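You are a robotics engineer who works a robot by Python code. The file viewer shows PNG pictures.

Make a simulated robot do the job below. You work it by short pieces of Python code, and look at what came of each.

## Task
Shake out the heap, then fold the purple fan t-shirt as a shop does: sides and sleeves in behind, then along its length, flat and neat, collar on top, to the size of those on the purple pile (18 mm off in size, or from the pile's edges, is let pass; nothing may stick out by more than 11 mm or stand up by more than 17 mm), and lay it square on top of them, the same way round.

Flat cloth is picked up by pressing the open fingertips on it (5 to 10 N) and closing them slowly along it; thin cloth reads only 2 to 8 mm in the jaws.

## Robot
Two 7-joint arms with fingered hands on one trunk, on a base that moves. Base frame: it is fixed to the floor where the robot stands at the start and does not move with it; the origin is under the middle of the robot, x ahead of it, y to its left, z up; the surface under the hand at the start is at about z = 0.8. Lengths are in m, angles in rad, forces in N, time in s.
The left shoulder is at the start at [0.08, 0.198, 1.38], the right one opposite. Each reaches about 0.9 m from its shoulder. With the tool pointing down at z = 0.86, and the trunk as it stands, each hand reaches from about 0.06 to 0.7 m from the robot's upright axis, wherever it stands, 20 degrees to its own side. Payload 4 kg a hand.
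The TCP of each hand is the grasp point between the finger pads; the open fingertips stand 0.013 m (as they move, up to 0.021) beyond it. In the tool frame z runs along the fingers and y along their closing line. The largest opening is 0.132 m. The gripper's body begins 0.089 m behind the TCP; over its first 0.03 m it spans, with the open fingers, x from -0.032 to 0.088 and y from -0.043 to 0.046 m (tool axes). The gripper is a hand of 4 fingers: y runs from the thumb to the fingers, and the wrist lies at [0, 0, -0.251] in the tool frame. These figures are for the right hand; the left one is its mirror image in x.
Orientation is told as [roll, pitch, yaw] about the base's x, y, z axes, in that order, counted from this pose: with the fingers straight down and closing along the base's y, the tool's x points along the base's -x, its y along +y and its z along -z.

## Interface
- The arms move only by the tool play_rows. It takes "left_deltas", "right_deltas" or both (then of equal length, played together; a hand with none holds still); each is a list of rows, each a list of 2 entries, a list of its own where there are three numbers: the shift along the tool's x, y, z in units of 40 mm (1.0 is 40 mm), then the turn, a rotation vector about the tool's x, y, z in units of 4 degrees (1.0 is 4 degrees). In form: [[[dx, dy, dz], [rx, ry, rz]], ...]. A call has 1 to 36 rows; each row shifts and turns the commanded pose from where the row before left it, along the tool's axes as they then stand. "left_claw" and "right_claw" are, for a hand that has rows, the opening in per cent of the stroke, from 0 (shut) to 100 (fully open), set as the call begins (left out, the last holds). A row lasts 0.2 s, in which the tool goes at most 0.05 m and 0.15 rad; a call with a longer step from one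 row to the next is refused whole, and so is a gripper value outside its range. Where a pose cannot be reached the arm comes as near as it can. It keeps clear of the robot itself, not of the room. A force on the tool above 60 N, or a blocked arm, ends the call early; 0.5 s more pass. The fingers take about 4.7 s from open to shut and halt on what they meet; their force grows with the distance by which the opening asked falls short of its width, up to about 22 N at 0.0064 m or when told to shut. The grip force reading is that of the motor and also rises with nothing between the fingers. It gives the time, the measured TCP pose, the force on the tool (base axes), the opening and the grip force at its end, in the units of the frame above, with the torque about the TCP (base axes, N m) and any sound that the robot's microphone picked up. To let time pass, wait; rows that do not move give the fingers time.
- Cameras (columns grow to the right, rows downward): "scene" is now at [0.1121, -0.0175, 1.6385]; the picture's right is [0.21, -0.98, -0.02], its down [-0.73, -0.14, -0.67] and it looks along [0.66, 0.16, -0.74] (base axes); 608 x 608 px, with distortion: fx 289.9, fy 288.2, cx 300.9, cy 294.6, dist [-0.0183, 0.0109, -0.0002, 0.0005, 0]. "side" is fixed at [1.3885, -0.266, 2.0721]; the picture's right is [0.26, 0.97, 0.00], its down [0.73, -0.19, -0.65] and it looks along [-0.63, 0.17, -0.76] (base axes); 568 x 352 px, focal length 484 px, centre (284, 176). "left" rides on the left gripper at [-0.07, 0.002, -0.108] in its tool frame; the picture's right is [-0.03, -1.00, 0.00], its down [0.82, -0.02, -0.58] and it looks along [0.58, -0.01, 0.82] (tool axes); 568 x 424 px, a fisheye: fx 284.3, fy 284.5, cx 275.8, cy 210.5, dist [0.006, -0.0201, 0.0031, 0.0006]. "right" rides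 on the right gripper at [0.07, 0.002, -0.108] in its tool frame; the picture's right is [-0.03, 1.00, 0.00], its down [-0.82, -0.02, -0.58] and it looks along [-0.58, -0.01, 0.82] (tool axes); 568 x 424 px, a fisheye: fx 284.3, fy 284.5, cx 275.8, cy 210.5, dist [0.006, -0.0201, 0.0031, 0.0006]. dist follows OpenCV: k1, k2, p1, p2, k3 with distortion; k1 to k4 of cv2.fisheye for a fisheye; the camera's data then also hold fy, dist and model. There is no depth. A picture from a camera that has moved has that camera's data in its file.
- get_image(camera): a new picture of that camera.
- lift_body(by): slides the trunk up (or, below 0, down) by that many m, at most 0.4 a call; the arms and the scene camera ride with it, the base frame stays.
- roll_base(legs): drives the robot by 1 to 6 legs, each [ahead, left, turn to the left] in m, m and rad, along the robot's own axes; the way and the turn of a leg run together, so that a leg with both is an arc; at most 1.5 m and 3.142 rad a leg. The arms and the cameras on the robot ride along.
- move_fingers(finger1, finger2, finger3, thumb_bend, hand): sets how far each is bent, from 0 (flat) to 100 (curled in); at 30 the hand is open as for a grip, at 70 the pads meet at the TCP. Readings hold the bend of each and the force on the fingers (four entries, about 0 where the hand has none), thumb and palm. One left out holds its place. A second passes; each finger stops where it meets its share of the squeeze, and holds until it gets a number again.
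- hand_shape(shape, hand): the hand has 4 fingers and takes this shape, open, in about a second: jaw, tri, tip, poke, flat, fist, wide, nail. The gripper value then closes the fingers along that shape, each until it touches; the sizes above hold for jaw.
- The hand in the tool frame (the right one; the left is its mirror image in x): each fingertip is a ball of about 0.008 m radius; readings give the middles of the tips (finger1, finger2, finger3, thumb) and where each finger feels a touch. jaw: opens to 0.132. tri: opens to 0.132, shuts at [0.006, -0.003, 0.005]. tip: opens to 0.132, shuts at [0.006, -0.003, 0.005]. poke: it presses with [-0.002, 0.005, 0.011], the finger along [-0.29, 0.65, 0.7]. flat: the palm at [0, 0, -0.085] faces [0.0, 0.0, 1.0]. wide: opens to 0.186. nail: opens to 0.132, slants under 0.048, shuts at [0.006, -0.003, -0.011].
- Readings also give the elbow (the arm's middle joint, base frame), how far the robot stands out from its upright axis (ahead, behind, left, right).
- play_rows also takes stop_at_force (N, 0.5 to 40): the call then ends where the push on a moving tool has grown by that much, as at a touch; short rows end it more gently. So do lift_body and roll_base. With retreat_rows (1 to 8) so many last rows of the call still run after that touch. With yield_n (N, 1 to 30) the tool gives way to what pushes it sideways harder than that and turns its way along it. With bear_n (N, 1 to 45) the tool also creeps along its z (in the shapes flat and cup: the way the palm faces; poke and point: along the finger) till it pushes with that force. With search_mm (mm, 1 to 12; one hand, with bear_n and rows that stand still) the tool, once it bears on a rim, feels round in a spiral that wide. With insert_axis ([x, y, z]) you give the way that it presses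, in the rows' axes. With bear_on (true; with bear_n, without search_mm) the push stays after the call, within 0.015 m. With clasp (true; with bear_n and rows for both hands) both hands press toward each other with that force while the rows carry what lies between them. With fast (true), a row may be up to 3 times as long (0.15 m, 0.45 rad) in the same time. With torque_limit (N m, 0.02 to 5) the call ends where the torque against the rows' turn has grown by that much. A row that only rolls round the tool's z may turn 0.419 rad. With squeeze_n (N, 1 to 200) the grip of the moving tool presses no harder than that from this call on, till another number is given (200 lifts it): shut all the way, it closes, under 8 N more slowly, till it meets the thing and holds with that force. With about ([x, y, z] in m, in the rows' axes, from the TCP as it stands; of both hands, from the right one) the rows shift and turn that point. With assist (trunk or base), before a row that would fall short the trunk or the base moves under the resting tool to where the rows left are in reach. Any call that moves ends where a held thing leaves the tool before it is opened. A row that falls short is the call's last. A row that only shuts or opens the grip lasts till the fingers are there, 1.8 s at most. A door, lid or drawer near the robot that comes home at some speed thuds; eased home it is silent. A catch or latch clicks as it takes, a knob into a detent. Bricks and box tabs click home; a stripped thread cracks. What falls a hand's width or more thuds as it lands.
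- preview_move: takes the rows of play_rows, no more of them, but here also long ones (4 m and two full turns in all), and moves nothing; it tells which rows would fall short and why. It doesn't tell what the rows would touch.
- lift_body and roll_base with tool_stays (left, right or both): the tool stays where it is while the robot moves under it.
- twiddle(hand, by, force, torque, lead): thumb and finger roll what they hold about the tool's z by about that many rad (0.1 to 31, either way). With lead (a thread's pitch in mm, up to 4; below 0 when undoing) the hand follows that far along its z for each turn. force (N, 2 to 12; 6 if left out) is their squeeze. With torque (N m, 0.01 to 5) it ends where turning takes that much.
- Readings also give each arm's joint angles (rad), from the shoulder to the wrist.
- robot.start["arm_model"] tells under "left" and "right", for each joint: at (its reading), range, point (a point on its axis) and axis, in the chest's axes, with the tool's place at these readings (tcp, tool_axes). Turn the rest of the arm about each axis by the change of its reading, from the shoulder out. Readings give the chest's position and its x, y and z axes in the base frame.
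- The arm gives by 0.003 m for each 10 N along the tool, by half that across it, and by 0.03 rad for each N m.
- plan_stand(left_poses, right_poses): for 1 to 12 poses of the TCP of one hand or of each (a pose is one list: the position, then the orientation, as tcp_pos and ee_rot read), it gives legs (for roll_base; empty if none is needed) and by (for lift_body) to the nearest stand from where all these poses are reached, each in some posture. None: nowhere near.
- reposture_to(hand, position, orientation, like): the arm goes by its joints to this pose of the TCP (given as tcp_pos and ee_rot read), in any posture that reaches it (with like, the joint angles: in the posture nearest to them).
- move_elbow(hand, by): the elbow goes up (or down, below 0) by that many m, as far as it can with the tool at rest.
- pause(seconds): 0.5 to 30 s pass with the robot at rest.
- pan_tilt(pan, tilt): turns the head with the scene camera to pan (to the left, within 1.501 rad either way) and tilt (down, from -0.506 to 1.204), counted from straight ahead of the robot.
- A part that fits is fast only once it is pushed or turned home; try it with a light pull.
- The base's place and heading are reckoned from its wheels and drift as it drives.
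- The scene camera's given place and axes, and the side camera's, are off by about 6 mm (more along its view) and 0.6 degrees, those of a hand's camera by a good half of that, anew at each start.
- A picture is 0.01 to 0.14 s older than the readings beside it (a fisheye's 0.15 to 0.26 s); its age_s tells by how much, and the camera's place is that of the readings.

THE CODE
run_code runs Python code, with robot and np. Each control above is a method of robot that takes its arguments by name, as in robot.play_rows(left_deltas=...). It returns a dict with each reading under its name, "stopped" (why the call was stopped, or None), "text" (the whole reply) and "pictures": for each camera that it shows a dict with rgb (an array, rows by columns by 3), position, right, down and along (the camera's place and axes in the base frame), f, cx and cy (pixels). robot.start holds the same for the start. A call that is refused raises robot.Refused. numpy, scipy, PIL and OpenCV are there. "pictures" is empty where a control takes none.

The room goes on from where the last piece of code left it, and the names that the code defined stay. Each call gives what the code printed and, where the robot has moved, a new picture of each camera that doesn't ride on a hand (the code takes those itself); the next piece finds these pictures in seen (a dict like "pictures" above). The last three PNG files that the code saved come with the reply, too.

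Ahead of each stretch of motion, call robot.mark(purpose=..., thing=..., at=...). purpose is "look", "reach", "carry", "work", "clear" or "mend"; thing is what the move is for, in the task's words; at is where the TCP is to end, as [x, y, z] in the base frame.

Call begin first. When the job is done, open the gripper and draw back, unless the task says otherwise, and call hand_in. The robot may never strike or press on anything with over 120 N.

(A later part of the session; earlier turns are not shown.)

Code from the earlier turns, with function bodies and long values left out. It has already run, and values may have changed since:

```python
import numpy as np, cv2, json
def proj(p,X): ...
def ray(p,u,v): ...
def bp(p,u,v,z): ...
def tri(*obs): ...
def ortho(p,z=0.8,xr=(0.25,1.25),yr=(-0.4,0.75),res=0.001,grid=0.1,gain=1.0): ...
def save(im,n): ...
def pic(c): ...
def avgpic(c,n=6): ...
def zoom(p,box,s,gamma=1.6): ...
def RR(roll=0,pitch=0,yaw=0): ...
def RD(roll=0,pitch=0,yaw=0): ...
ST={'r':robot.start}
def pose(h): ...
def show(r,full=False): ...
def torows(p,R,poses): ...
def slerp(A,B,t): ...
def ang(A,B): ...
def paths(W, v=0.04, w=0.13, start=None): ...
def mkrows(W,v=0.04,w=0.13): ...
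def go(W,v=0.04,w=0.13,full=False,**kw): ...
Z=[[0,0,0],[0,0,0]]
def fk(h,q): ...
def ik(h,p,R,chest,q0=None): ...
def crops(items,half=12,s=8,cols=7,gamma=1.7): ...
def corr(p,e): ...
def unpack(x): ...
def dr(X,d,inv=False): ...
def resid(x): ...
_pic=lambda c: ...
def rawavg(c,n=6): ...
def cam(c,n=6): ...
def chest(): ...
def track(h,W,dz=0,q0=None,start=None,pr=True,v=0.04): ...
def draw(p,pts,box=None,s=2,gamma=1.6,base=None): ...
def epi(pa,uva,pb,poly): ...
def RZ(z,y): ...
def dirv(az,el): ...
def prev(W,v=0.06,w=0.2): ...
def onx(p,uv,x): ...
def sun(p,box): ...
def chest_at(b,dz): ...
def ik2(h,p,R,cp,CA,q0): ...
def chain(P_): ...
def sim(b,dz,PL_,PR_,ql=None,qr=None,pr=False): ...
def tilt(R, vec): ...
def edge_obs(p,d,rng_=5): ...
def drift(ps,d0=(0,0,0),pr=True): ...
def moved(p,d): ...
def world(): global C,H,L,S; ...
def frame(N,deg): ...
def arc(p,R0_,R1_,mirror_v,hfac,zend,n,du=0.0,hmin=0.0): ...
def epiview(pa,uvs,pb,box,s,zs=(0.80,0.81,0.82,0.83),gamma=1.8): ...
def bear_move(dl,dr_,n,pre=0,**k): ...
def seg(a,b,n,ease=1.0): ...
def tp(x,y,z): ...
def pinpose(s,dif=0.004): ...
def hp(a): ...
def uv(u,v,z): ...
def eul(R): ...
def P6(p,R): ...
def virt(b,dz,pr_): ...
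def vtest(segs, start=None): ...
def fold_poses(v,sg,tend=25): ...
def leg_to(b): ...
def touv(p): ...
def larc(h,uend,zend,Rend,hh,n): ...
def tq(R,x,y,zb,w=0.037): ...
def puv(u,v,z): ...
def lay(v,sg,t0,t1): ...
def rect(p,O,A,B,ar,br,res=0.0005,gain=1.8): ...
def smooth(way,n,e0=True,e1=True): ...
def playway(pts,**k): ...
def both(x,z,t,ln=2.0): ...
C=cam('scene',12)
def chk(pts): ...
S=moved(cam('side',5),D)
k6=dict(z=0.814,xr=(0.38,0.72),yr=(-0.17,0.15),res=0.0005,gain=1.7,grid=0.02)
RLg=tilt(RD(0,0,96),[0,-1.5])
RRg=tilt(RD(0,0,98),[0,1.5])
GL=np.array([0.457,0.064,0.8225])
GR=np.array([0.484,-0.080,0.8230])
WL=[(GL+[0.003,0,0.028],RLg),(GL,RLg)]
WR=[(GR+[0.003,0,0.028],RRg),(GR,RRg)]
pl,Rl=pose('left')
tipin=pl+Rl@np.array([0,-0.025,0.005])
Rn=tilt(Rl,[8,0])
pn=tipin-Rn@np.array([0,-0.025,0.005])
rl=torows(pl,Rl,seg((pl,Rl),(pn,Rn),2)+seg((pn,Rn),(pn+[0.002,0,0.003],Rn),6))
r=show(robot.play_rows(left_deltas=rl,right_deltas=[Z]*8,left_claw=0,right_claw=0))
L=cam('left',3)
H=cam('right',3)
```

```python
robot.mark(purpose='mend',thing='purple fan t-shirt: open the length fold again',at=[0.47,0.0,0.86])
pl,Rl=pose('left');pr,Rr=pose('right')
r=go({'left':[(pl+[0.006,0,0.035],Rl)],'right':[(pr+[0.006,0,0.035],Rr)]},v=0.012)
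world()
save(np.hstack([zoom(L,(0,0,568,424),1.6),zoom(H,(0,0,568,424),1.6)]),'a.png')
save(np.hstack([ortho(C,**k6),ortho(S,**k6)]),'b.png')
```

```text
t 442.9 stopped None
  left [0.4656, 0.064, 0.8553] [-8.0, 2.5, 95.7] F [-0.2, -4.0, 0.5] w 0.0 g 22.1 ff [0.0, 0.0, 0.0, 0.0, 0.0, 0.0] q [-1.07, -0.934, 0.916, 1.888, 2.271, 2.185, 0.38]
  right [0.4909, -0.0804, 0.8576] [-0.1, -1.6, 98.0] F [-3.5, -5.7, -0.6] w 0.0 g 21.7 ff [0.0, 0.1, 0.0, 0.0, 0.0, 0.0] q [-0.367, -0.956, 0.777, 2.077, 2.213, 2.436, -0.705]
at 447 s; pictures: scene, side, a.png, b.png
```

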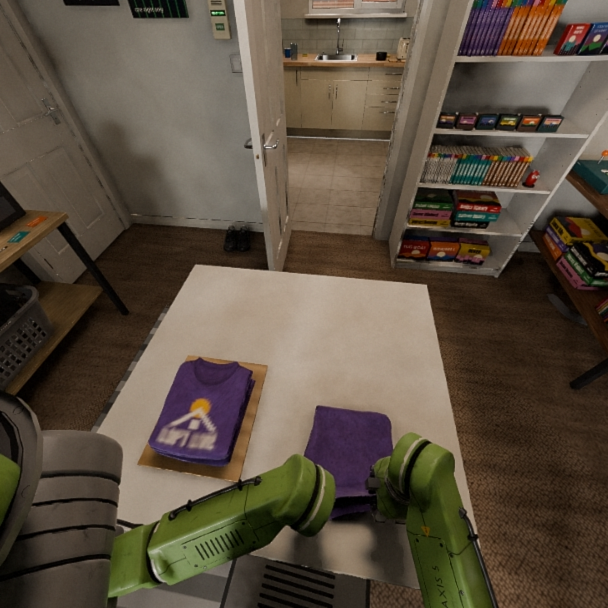

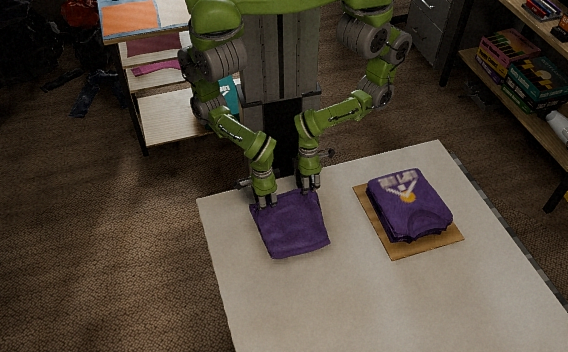

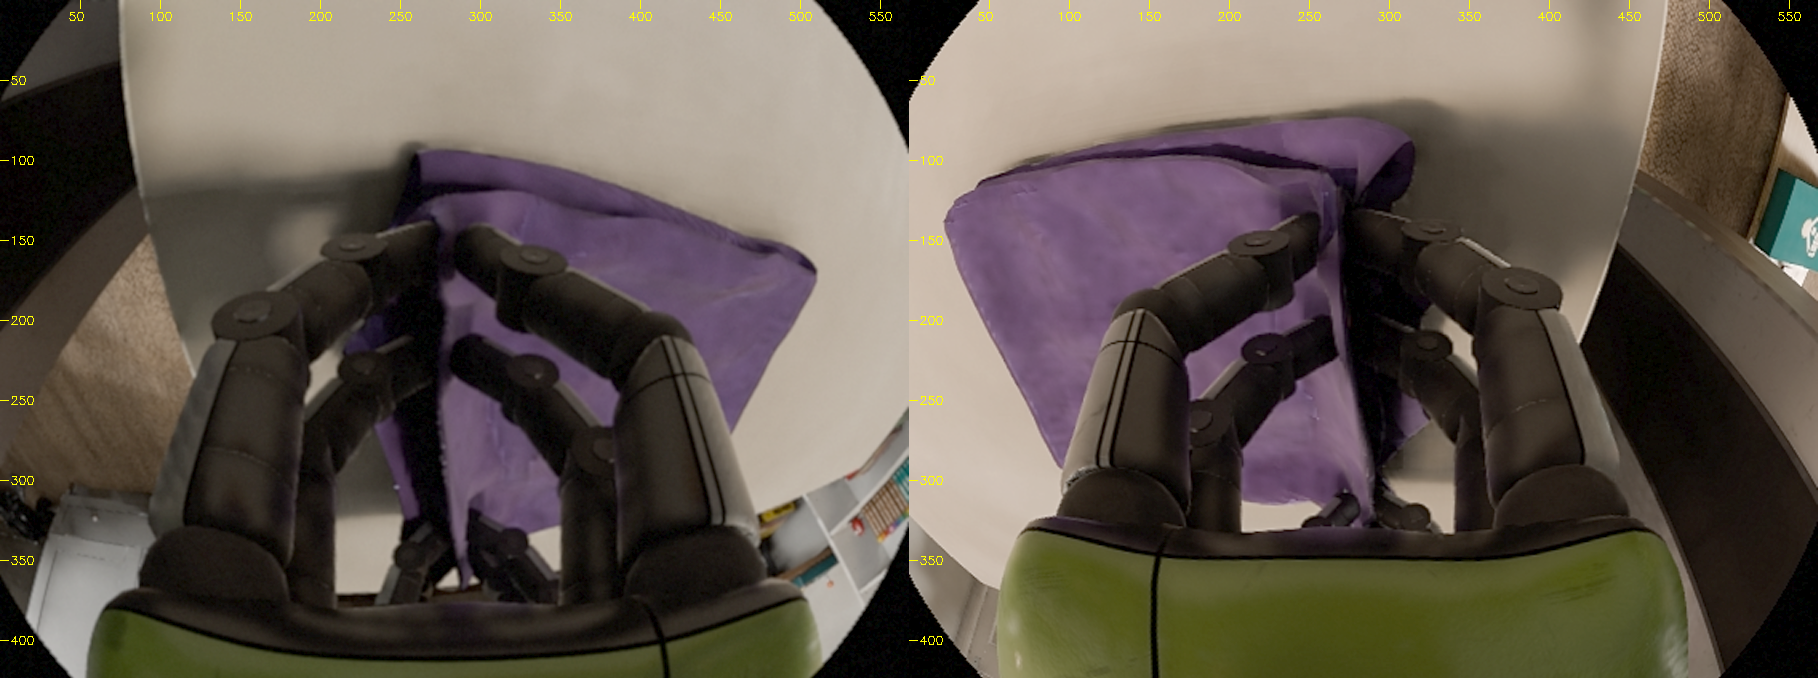

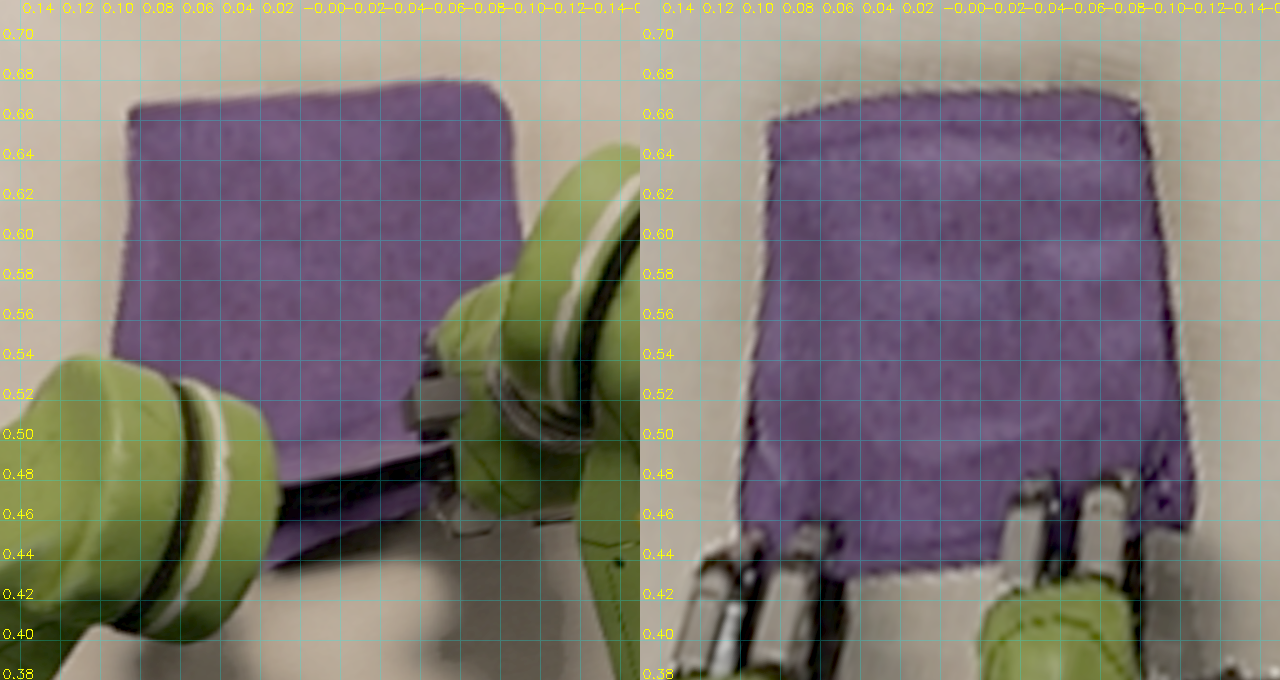

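```python
save(np.hstack([zoom(H,(180,50,400,340),3.5,gamma=2.4),zoom(L,(180,60,400,390),3.5,gamma=2.4)[:1015]]),'a.png')
save(np.hstack([zoom(C,(290,420,440,560),6,gamma=2.4),zoom(S,(230,160,350,272),7.5,gamma=2.2)]),'b.png')
```

```text
at 447 s; pictures: a.png, b.png
```

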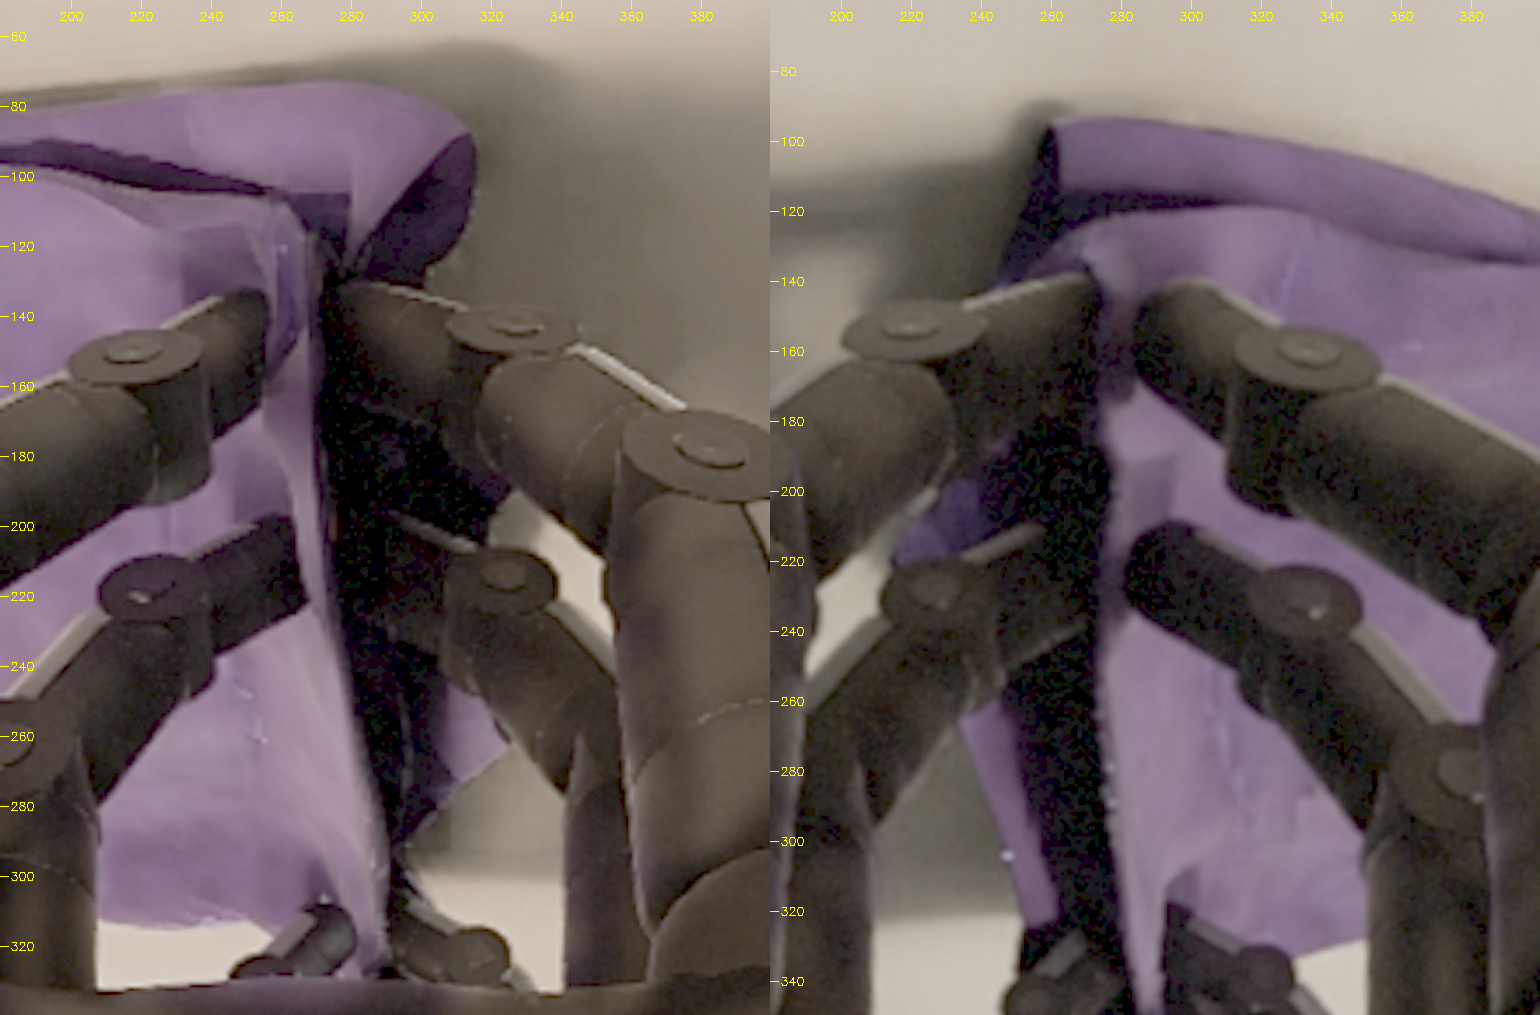

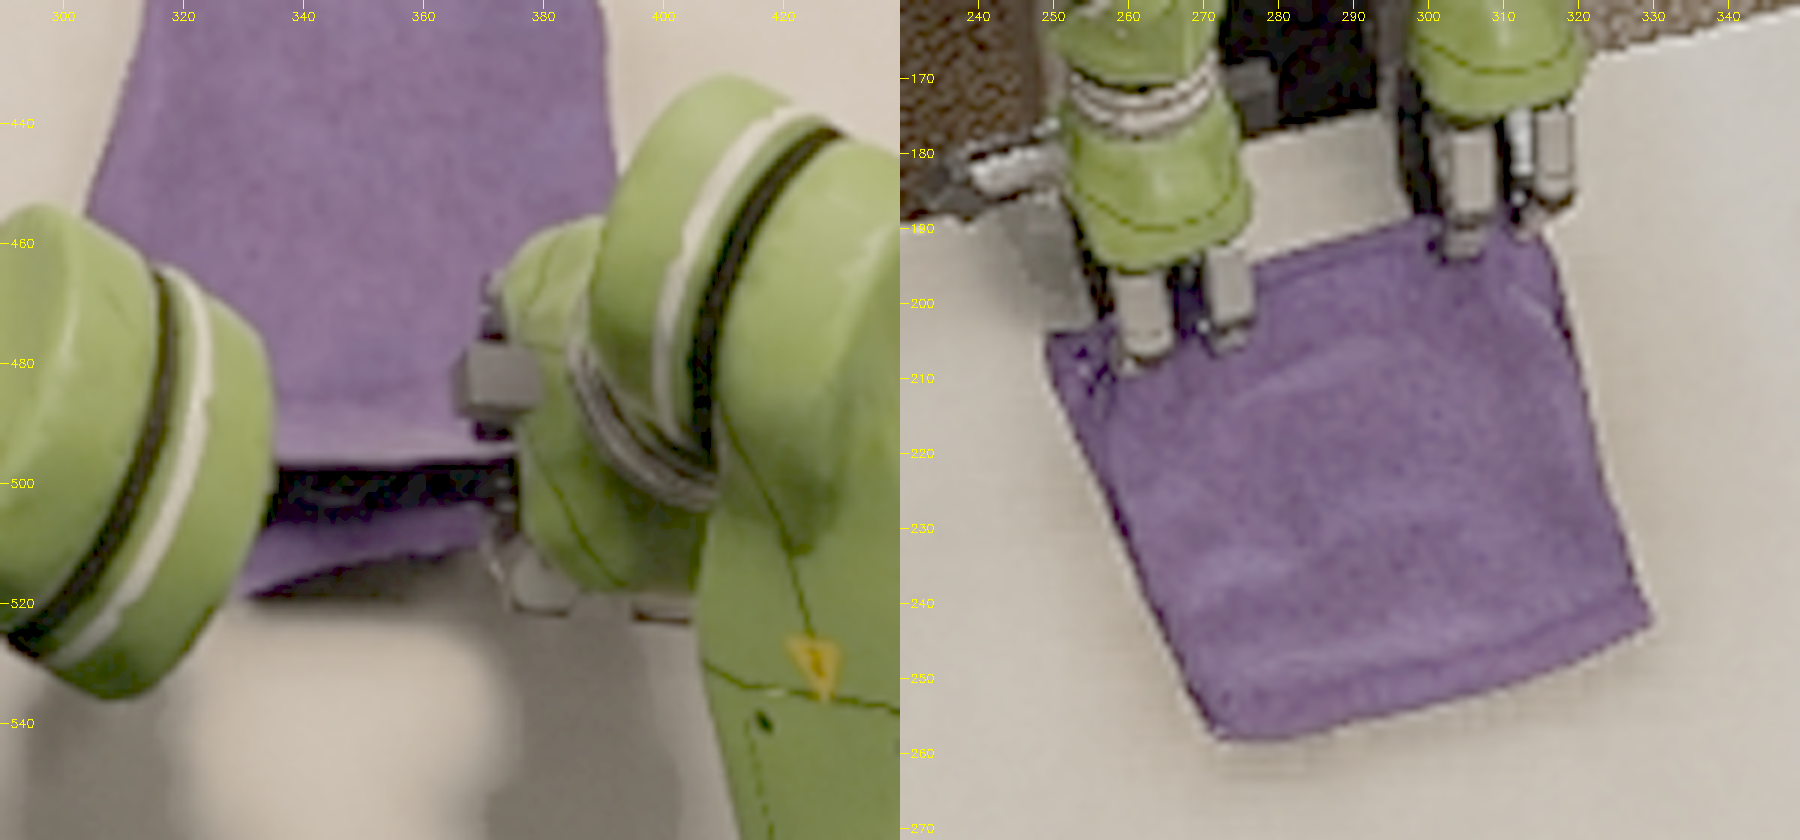

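```python
print({k:v for k,v in ST['r'].items() if 'right' in k and ('finger' in k or 'bend' in k or 'tip' in k)})
robot.mark(purpose='mend',thing='purple fan t-shirt: let the caught shoulder drop',at=pose('right')[0].round(3).tolist())
r=show(robot.move_fingers(finger1=58,thumb_bend=58,hand='right'))
print({k:v for k,v in ST['r'].items() if 'right' in k and ('finger' in k or 'bend' in k or 'tip' in k)})
world()
save(np.hstack([zoom(L,(0,0,568,424),1.6,gamma=2),zoom(H,(0,0,568,424),1.6,gamma=2)]),'a.png')
save(np.hstack([zoom(C,(290,420,440,560),6,gamma=2.4),zoom(S,(230,160,350,272),7.5,gamma=2.2)]),'b.png')
```

```text
{'right_bend': [70.0, 70.0, 70.0, 69.0], 'right_finger forces': [0.0, 0.1, 0.0, 0.0, 0.0, 0.0], 'right_fingertips': [[0.0176, 0.0066, 0.0057], [-0.0182, 0.0083, 0.006], [-0.0179, -0.0079, 0.0058], [0.0179, -0.0097, 0.005]]}
t 448.4 stopped None
  left [0.4663, 0.0639, 0.855] [-8.1, 2.5, 95.7] F [0.0, -3.6, 0.3] w 0.0 g 22.1 ff [0.1, 0.1, 0.0, 0.0, 0.0, 0.0] q [-1.068, -0.932, 0.915, 1.887, 2.271, 2.185, 0.379]
  right [0.4909, -0.0802, 0.8578] [-0.1, -1.6, 98.0] F [-3.4, -5.3, -0.5] w 0.0414 g 0.0 ff [0.1, 0.0, 0.0, 0.0, 0.0, 0.0] q [-0.368, -0.956, 0.778, 2.075, 2.211, 2.438, -0.705]
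{'right_bend': [59.0, 70.0, 70.0, 57.0], 'right_finger forces': [0.1, 0.0, 0.0, 0.0, 0.0, 0.0], 'right_fingertips': [[0.0185, 0.0271, 0.0059], [-0.0182, 0.0083, 0.006], [-0.0179, -0.0079, 0.0058], [0.0186, -0.0302, 0.0056]]}
at 452 s; pictures: scene, side, a.png, b.png
```

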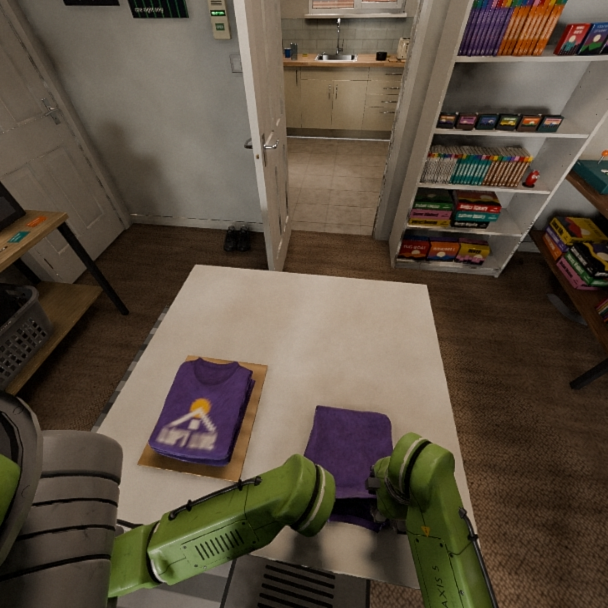

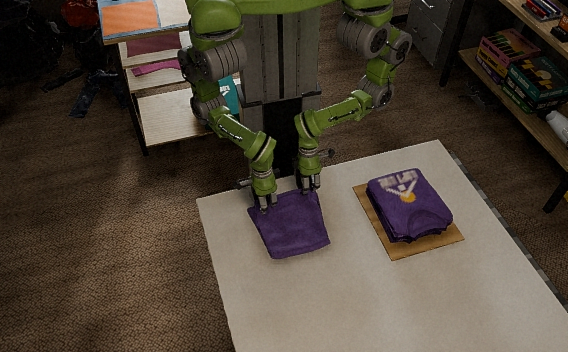

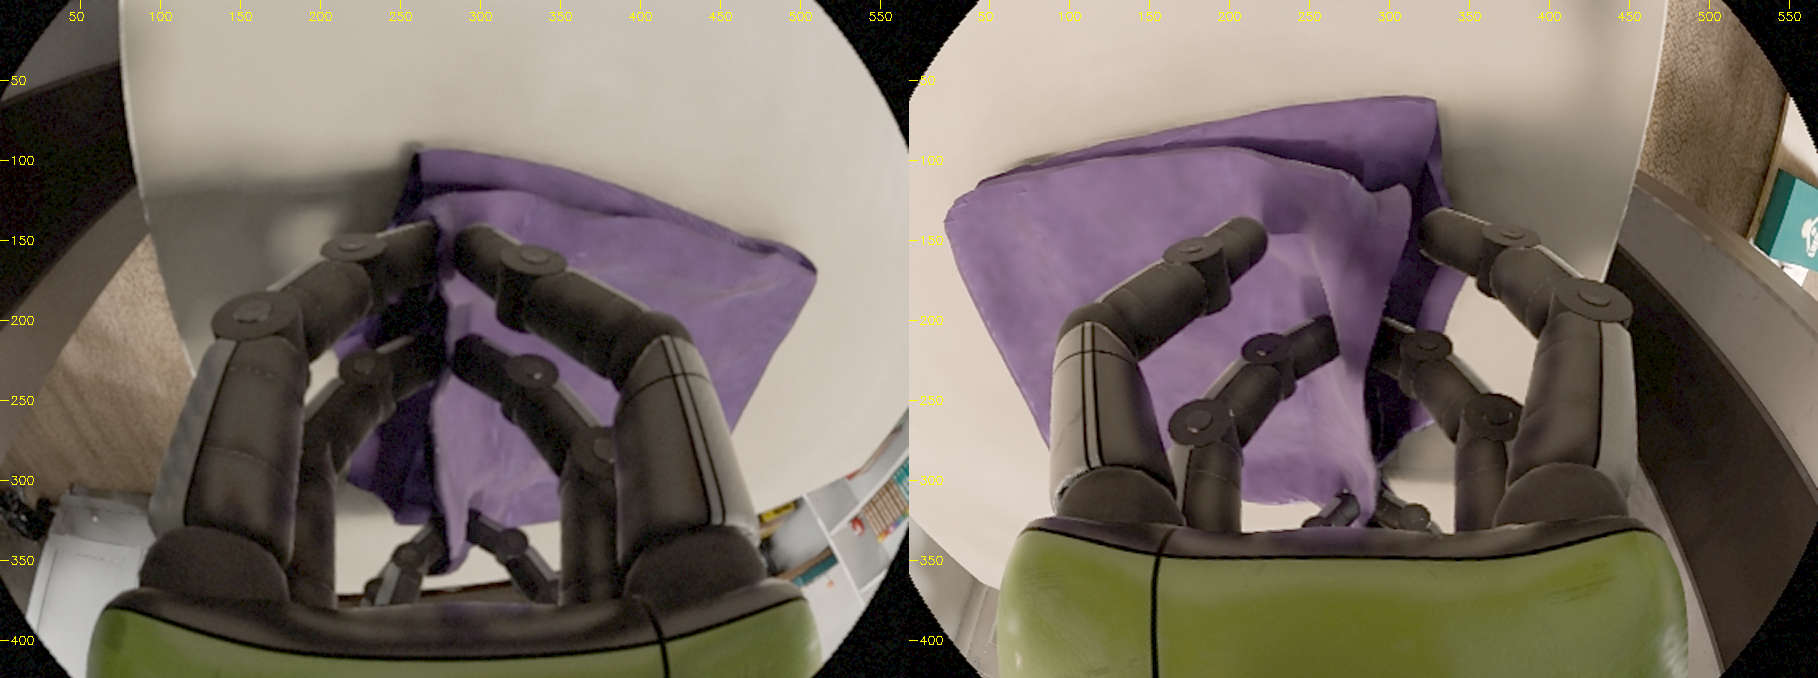

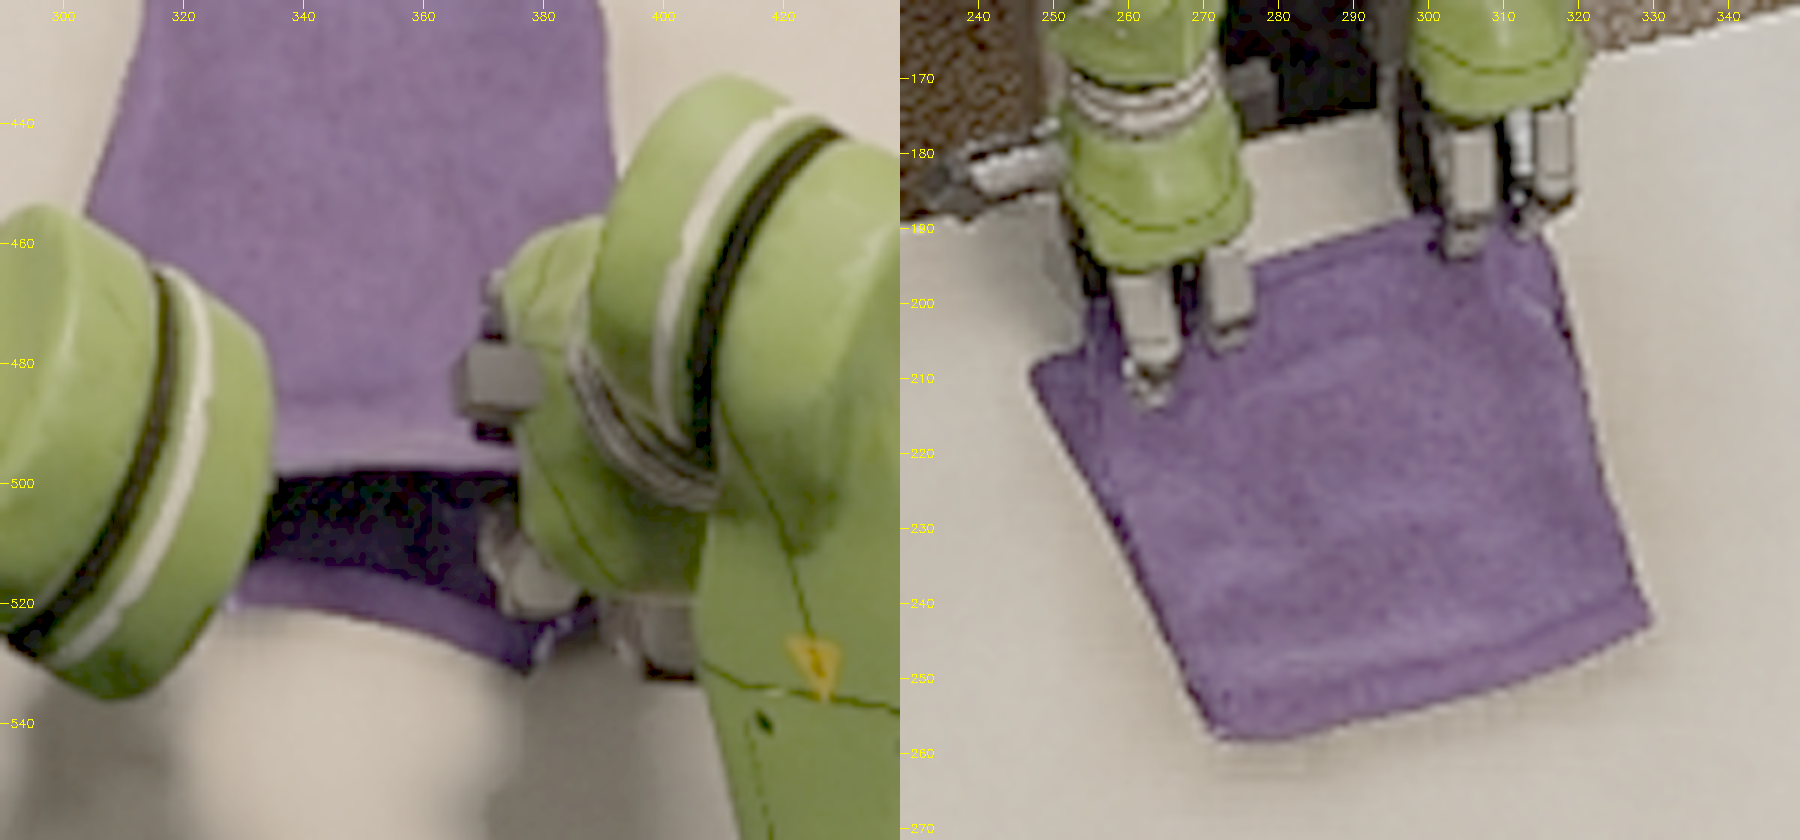

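```python
print(bp(C,377,531,0.805),bp(C,328,521,0.805))
N,U,V=frame((0.432,-0.017),6.0)
robot.mark(purpose='mend',thing='purple fan t-shirt: open the length fold again',at=uv(0.45,0,0.83).round(3).tolist())
r=show(robot.move_fingers(finger1=72,thumb_bend=72,hand='right'))
def uarc(h,u1,v1,z1,R1,hh,n):
    p,R=pose(h);u0,v0=touv(p);out=[]
    uc=(u0+u1)/2;a=(u1-u0)/2
    for k in range(1,n+1):
        t=k/n; t=t-0.08*np.sin(2*np.pi*t); th=np.pi*t
        out.append((uv(uc-a*np.cos(th),v0+(v1-v0)*t,p[2]+(z1-p[2])*t+hh*np.sin(th)),slerp(R,R1,t)))
    return out
Re=tilt(RD(0,0,96),U[:2]*18)
WL=uarc('left',0.452,0.076,0.836,Re,0.125,24);WR=uarc('right',0.452,-0.069,0.836,Re,0.125,24)
print(touv(pose('left')[0]),touv(pose('right')[0]),WL[-1][0],WR[-1][0])
rl=torows(*pose('left'),WL);rr=torows(*pose('right'),WR)
r=robot.preview_move(left_deltas=rl,right_deltas=rr);print(r['text'])
H=cam('right',2);save(zoom(H,(0,0,568,424),1.6,gamma=2),'a.png')
```

```text
[ 0.437  -0.0825  0.805 ] [0.4322 0.0187 0.805 ]
t 453.7 stopped None
  left [0.4663, 0.0639, 0.855] [-8.1, 2.5, 95.8] F [0.7, -3.9, 0.3] w 0.0 g 22.1 ff [0.0, 0.0, 0.0, 0.0, 0.0, 0.0] q [-1.068, -0.932, 0.915, 1.887, 2.271, 2.185, 0.379]
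  right [0.4909, -0.0801, 0.8578] [-0.1, -1.6, 98.0] F [-3.6, -5.0, -0.4] w 0.0029 g 0.1 ff [0.2, 0.0, 0.0, 0.0, 0.0, 0.0] q [-0.368, -0.956, 0.778, 2.075, 2.211, 2.438, -0.705]
(0.042568453689484934, 0.07687149504521279) (0.051981593605002374, -0.06891105808420284) [0.8736 0.1058 0.836 ] [ 0.8887 -0.0384  0.836 ]
every row is in reach
left fingertips at the last pose, as now bent (base frame): [[0.867, 0.123, 0.827], [0.871, 0.087, 0.827], [0.885, 0.088, 0.832], [0.881, 0.125, 0.833]]
right fingertips at the last pose, as now bent (base frame): [[0.882, -0.057, 0.829], [0.881, -0.021, 0.829], [0.896, -0.02, 0.834], [0.898, -0.056, 0.836]]
at 454 s; pictures: scene, side, a.png
```

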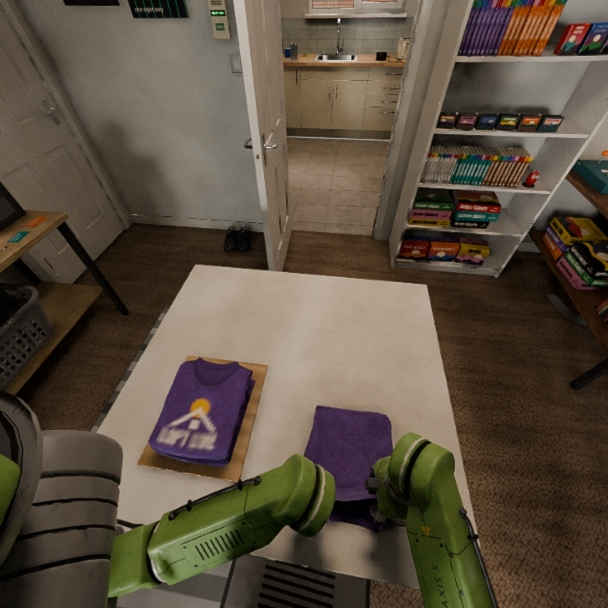

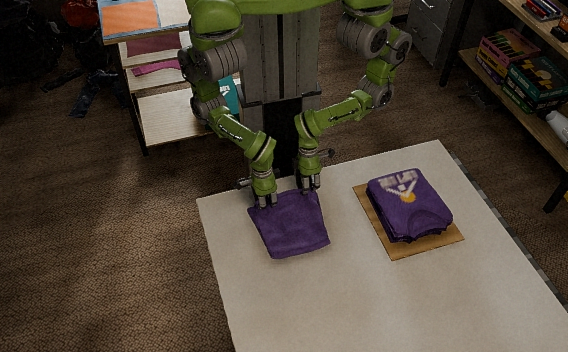

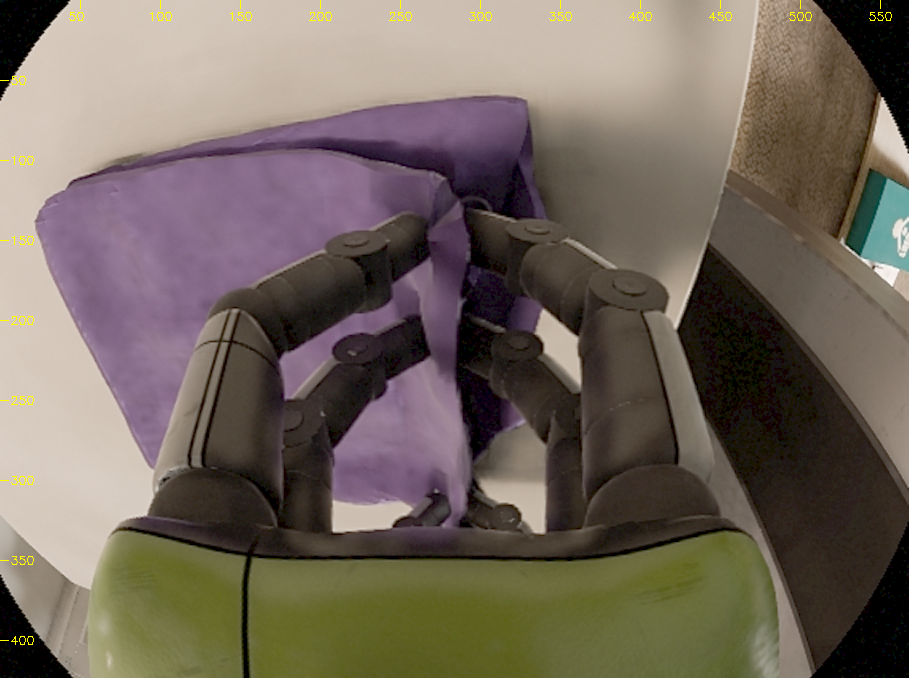

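```python
r=show(robot.play_rows(left_deltas=rl,right_deltas=rr))
world()
k8=dict(z=0.808,xr=(0.39,0.97),yr=(-0.2,0.2),res=0.00065,gain=1.7,grid=0.02)
save(np.hstack([zoom(L,(0,0,568,424),1.6,gamma=2),zoom(H,(0,0,568,424),1.6,gamma=2)]),'a.png')
k8['grid']=0.05
save(np.hstack([ortho(C,**k8),ortho(S,**k8)]),'b.png')
```

```text
t 464.7 stopped None
  left [0.8733, 0.1049, 0.8356] [-17.9, -0.2, 95.8] F [-0.9, -2.7, 0.3] w 0.0 g 22.1 ff [0.1, 0.0, 0.1, 0.0, 0.0, 0.0] q [-0.318, 0.188, 0.618, 0.909, 2.512, 1.707, -0.101]
  right [0.8887, -0.0389, 0.8374] [-18.2, 0.3, 96.1] F [-5.1, -3.6, -0.1] w 0.0025 g 0.0 ff [0.1, 0.0, 0.0, 0.1, 0.1, 0.0] q [-0.209, 0.237, 0.494, 1.03, 2.548, 1.74, -0.436]
at 469 s; pictures: scene, side, a.png, b.png
```

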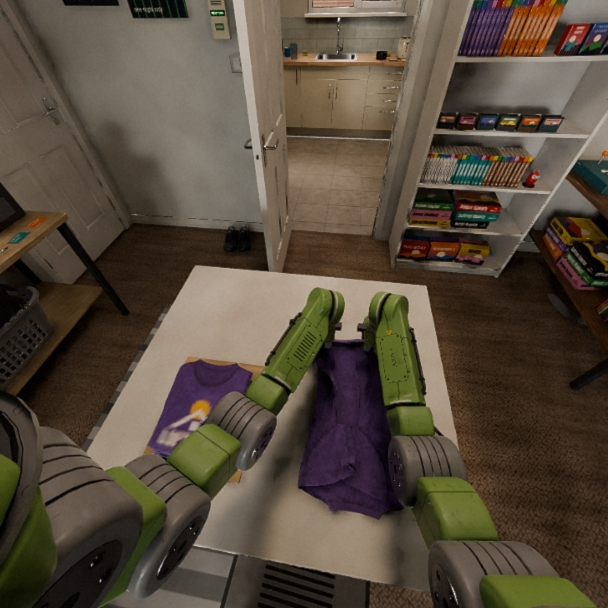

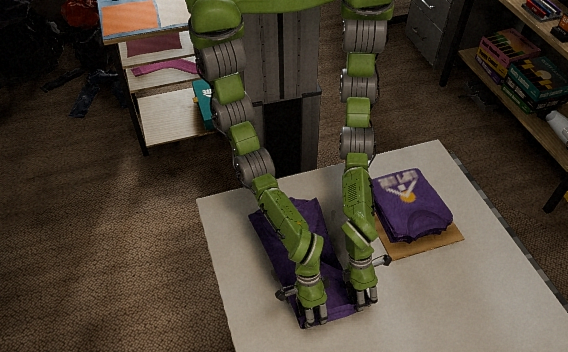

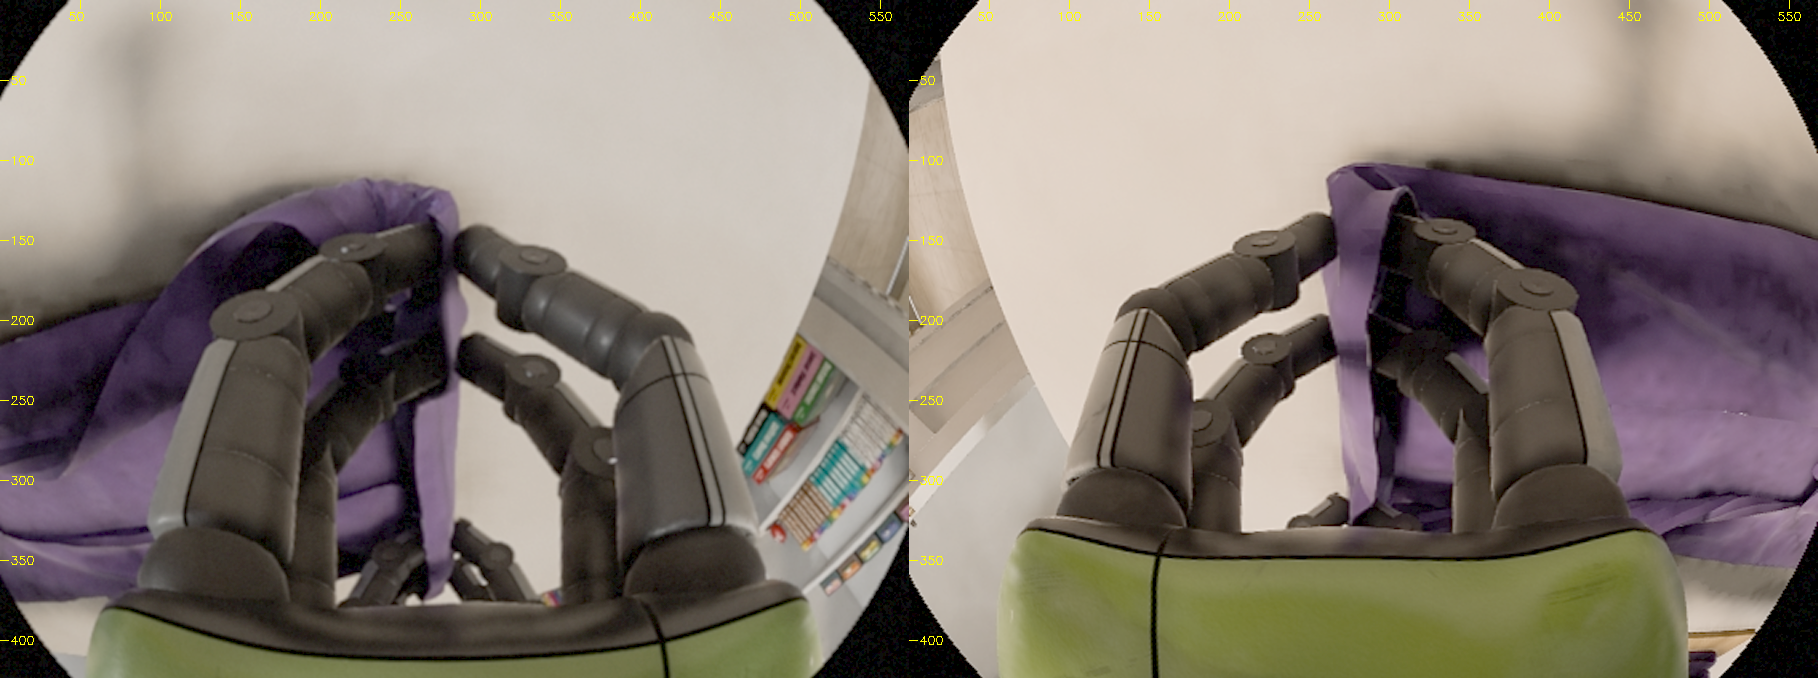

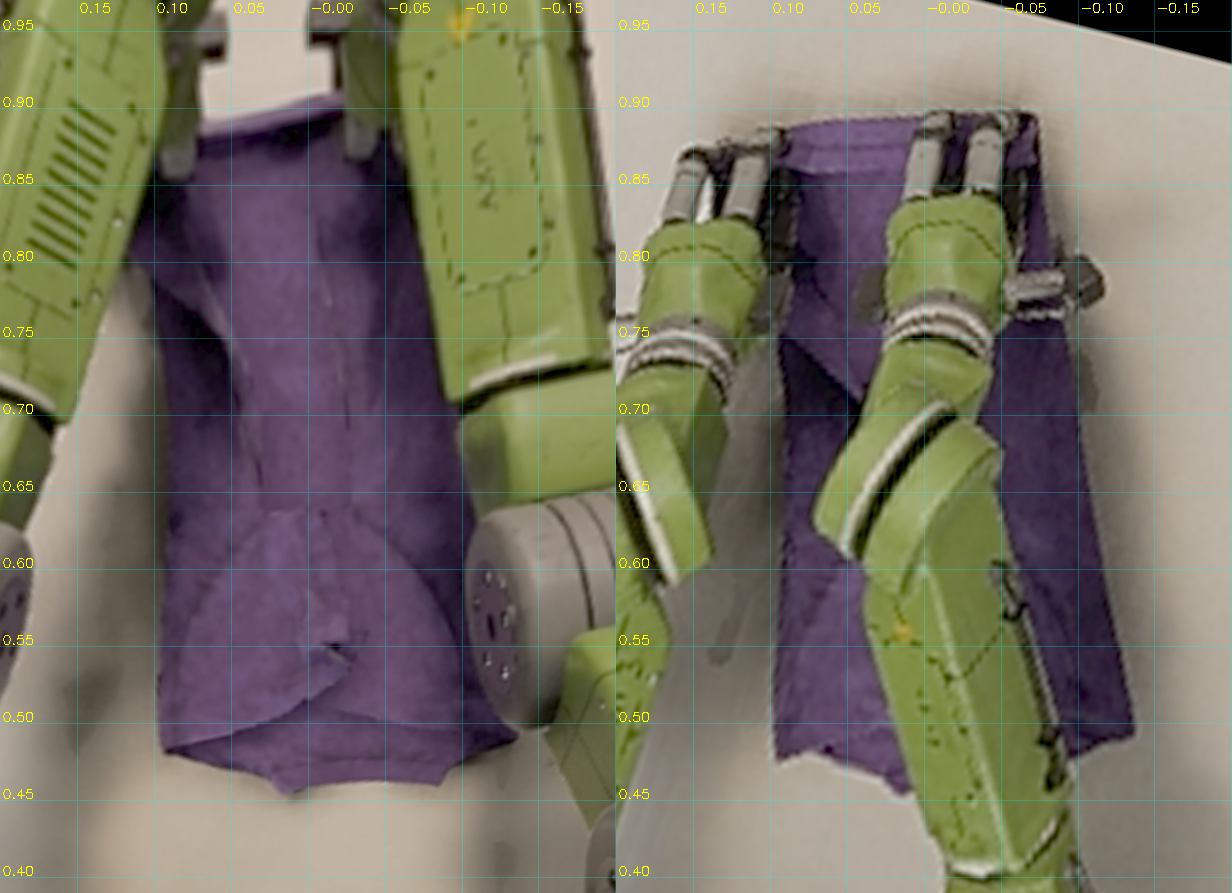

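```python
save(np.hstack([zoom(L,(0,80,320,400),3,gamma=2.6),zoom(H,(248,80,568,400),3,gamma=2.6)]),'a.png')
save(np.hstack([zoom(C,(285,325,415,525),5,gamma=2.4),zoom(S,(270,215,390,340),8,gamma=2.4)]),'b.png')
```

```text
at 469 s; pictures: a.png, b.png
```

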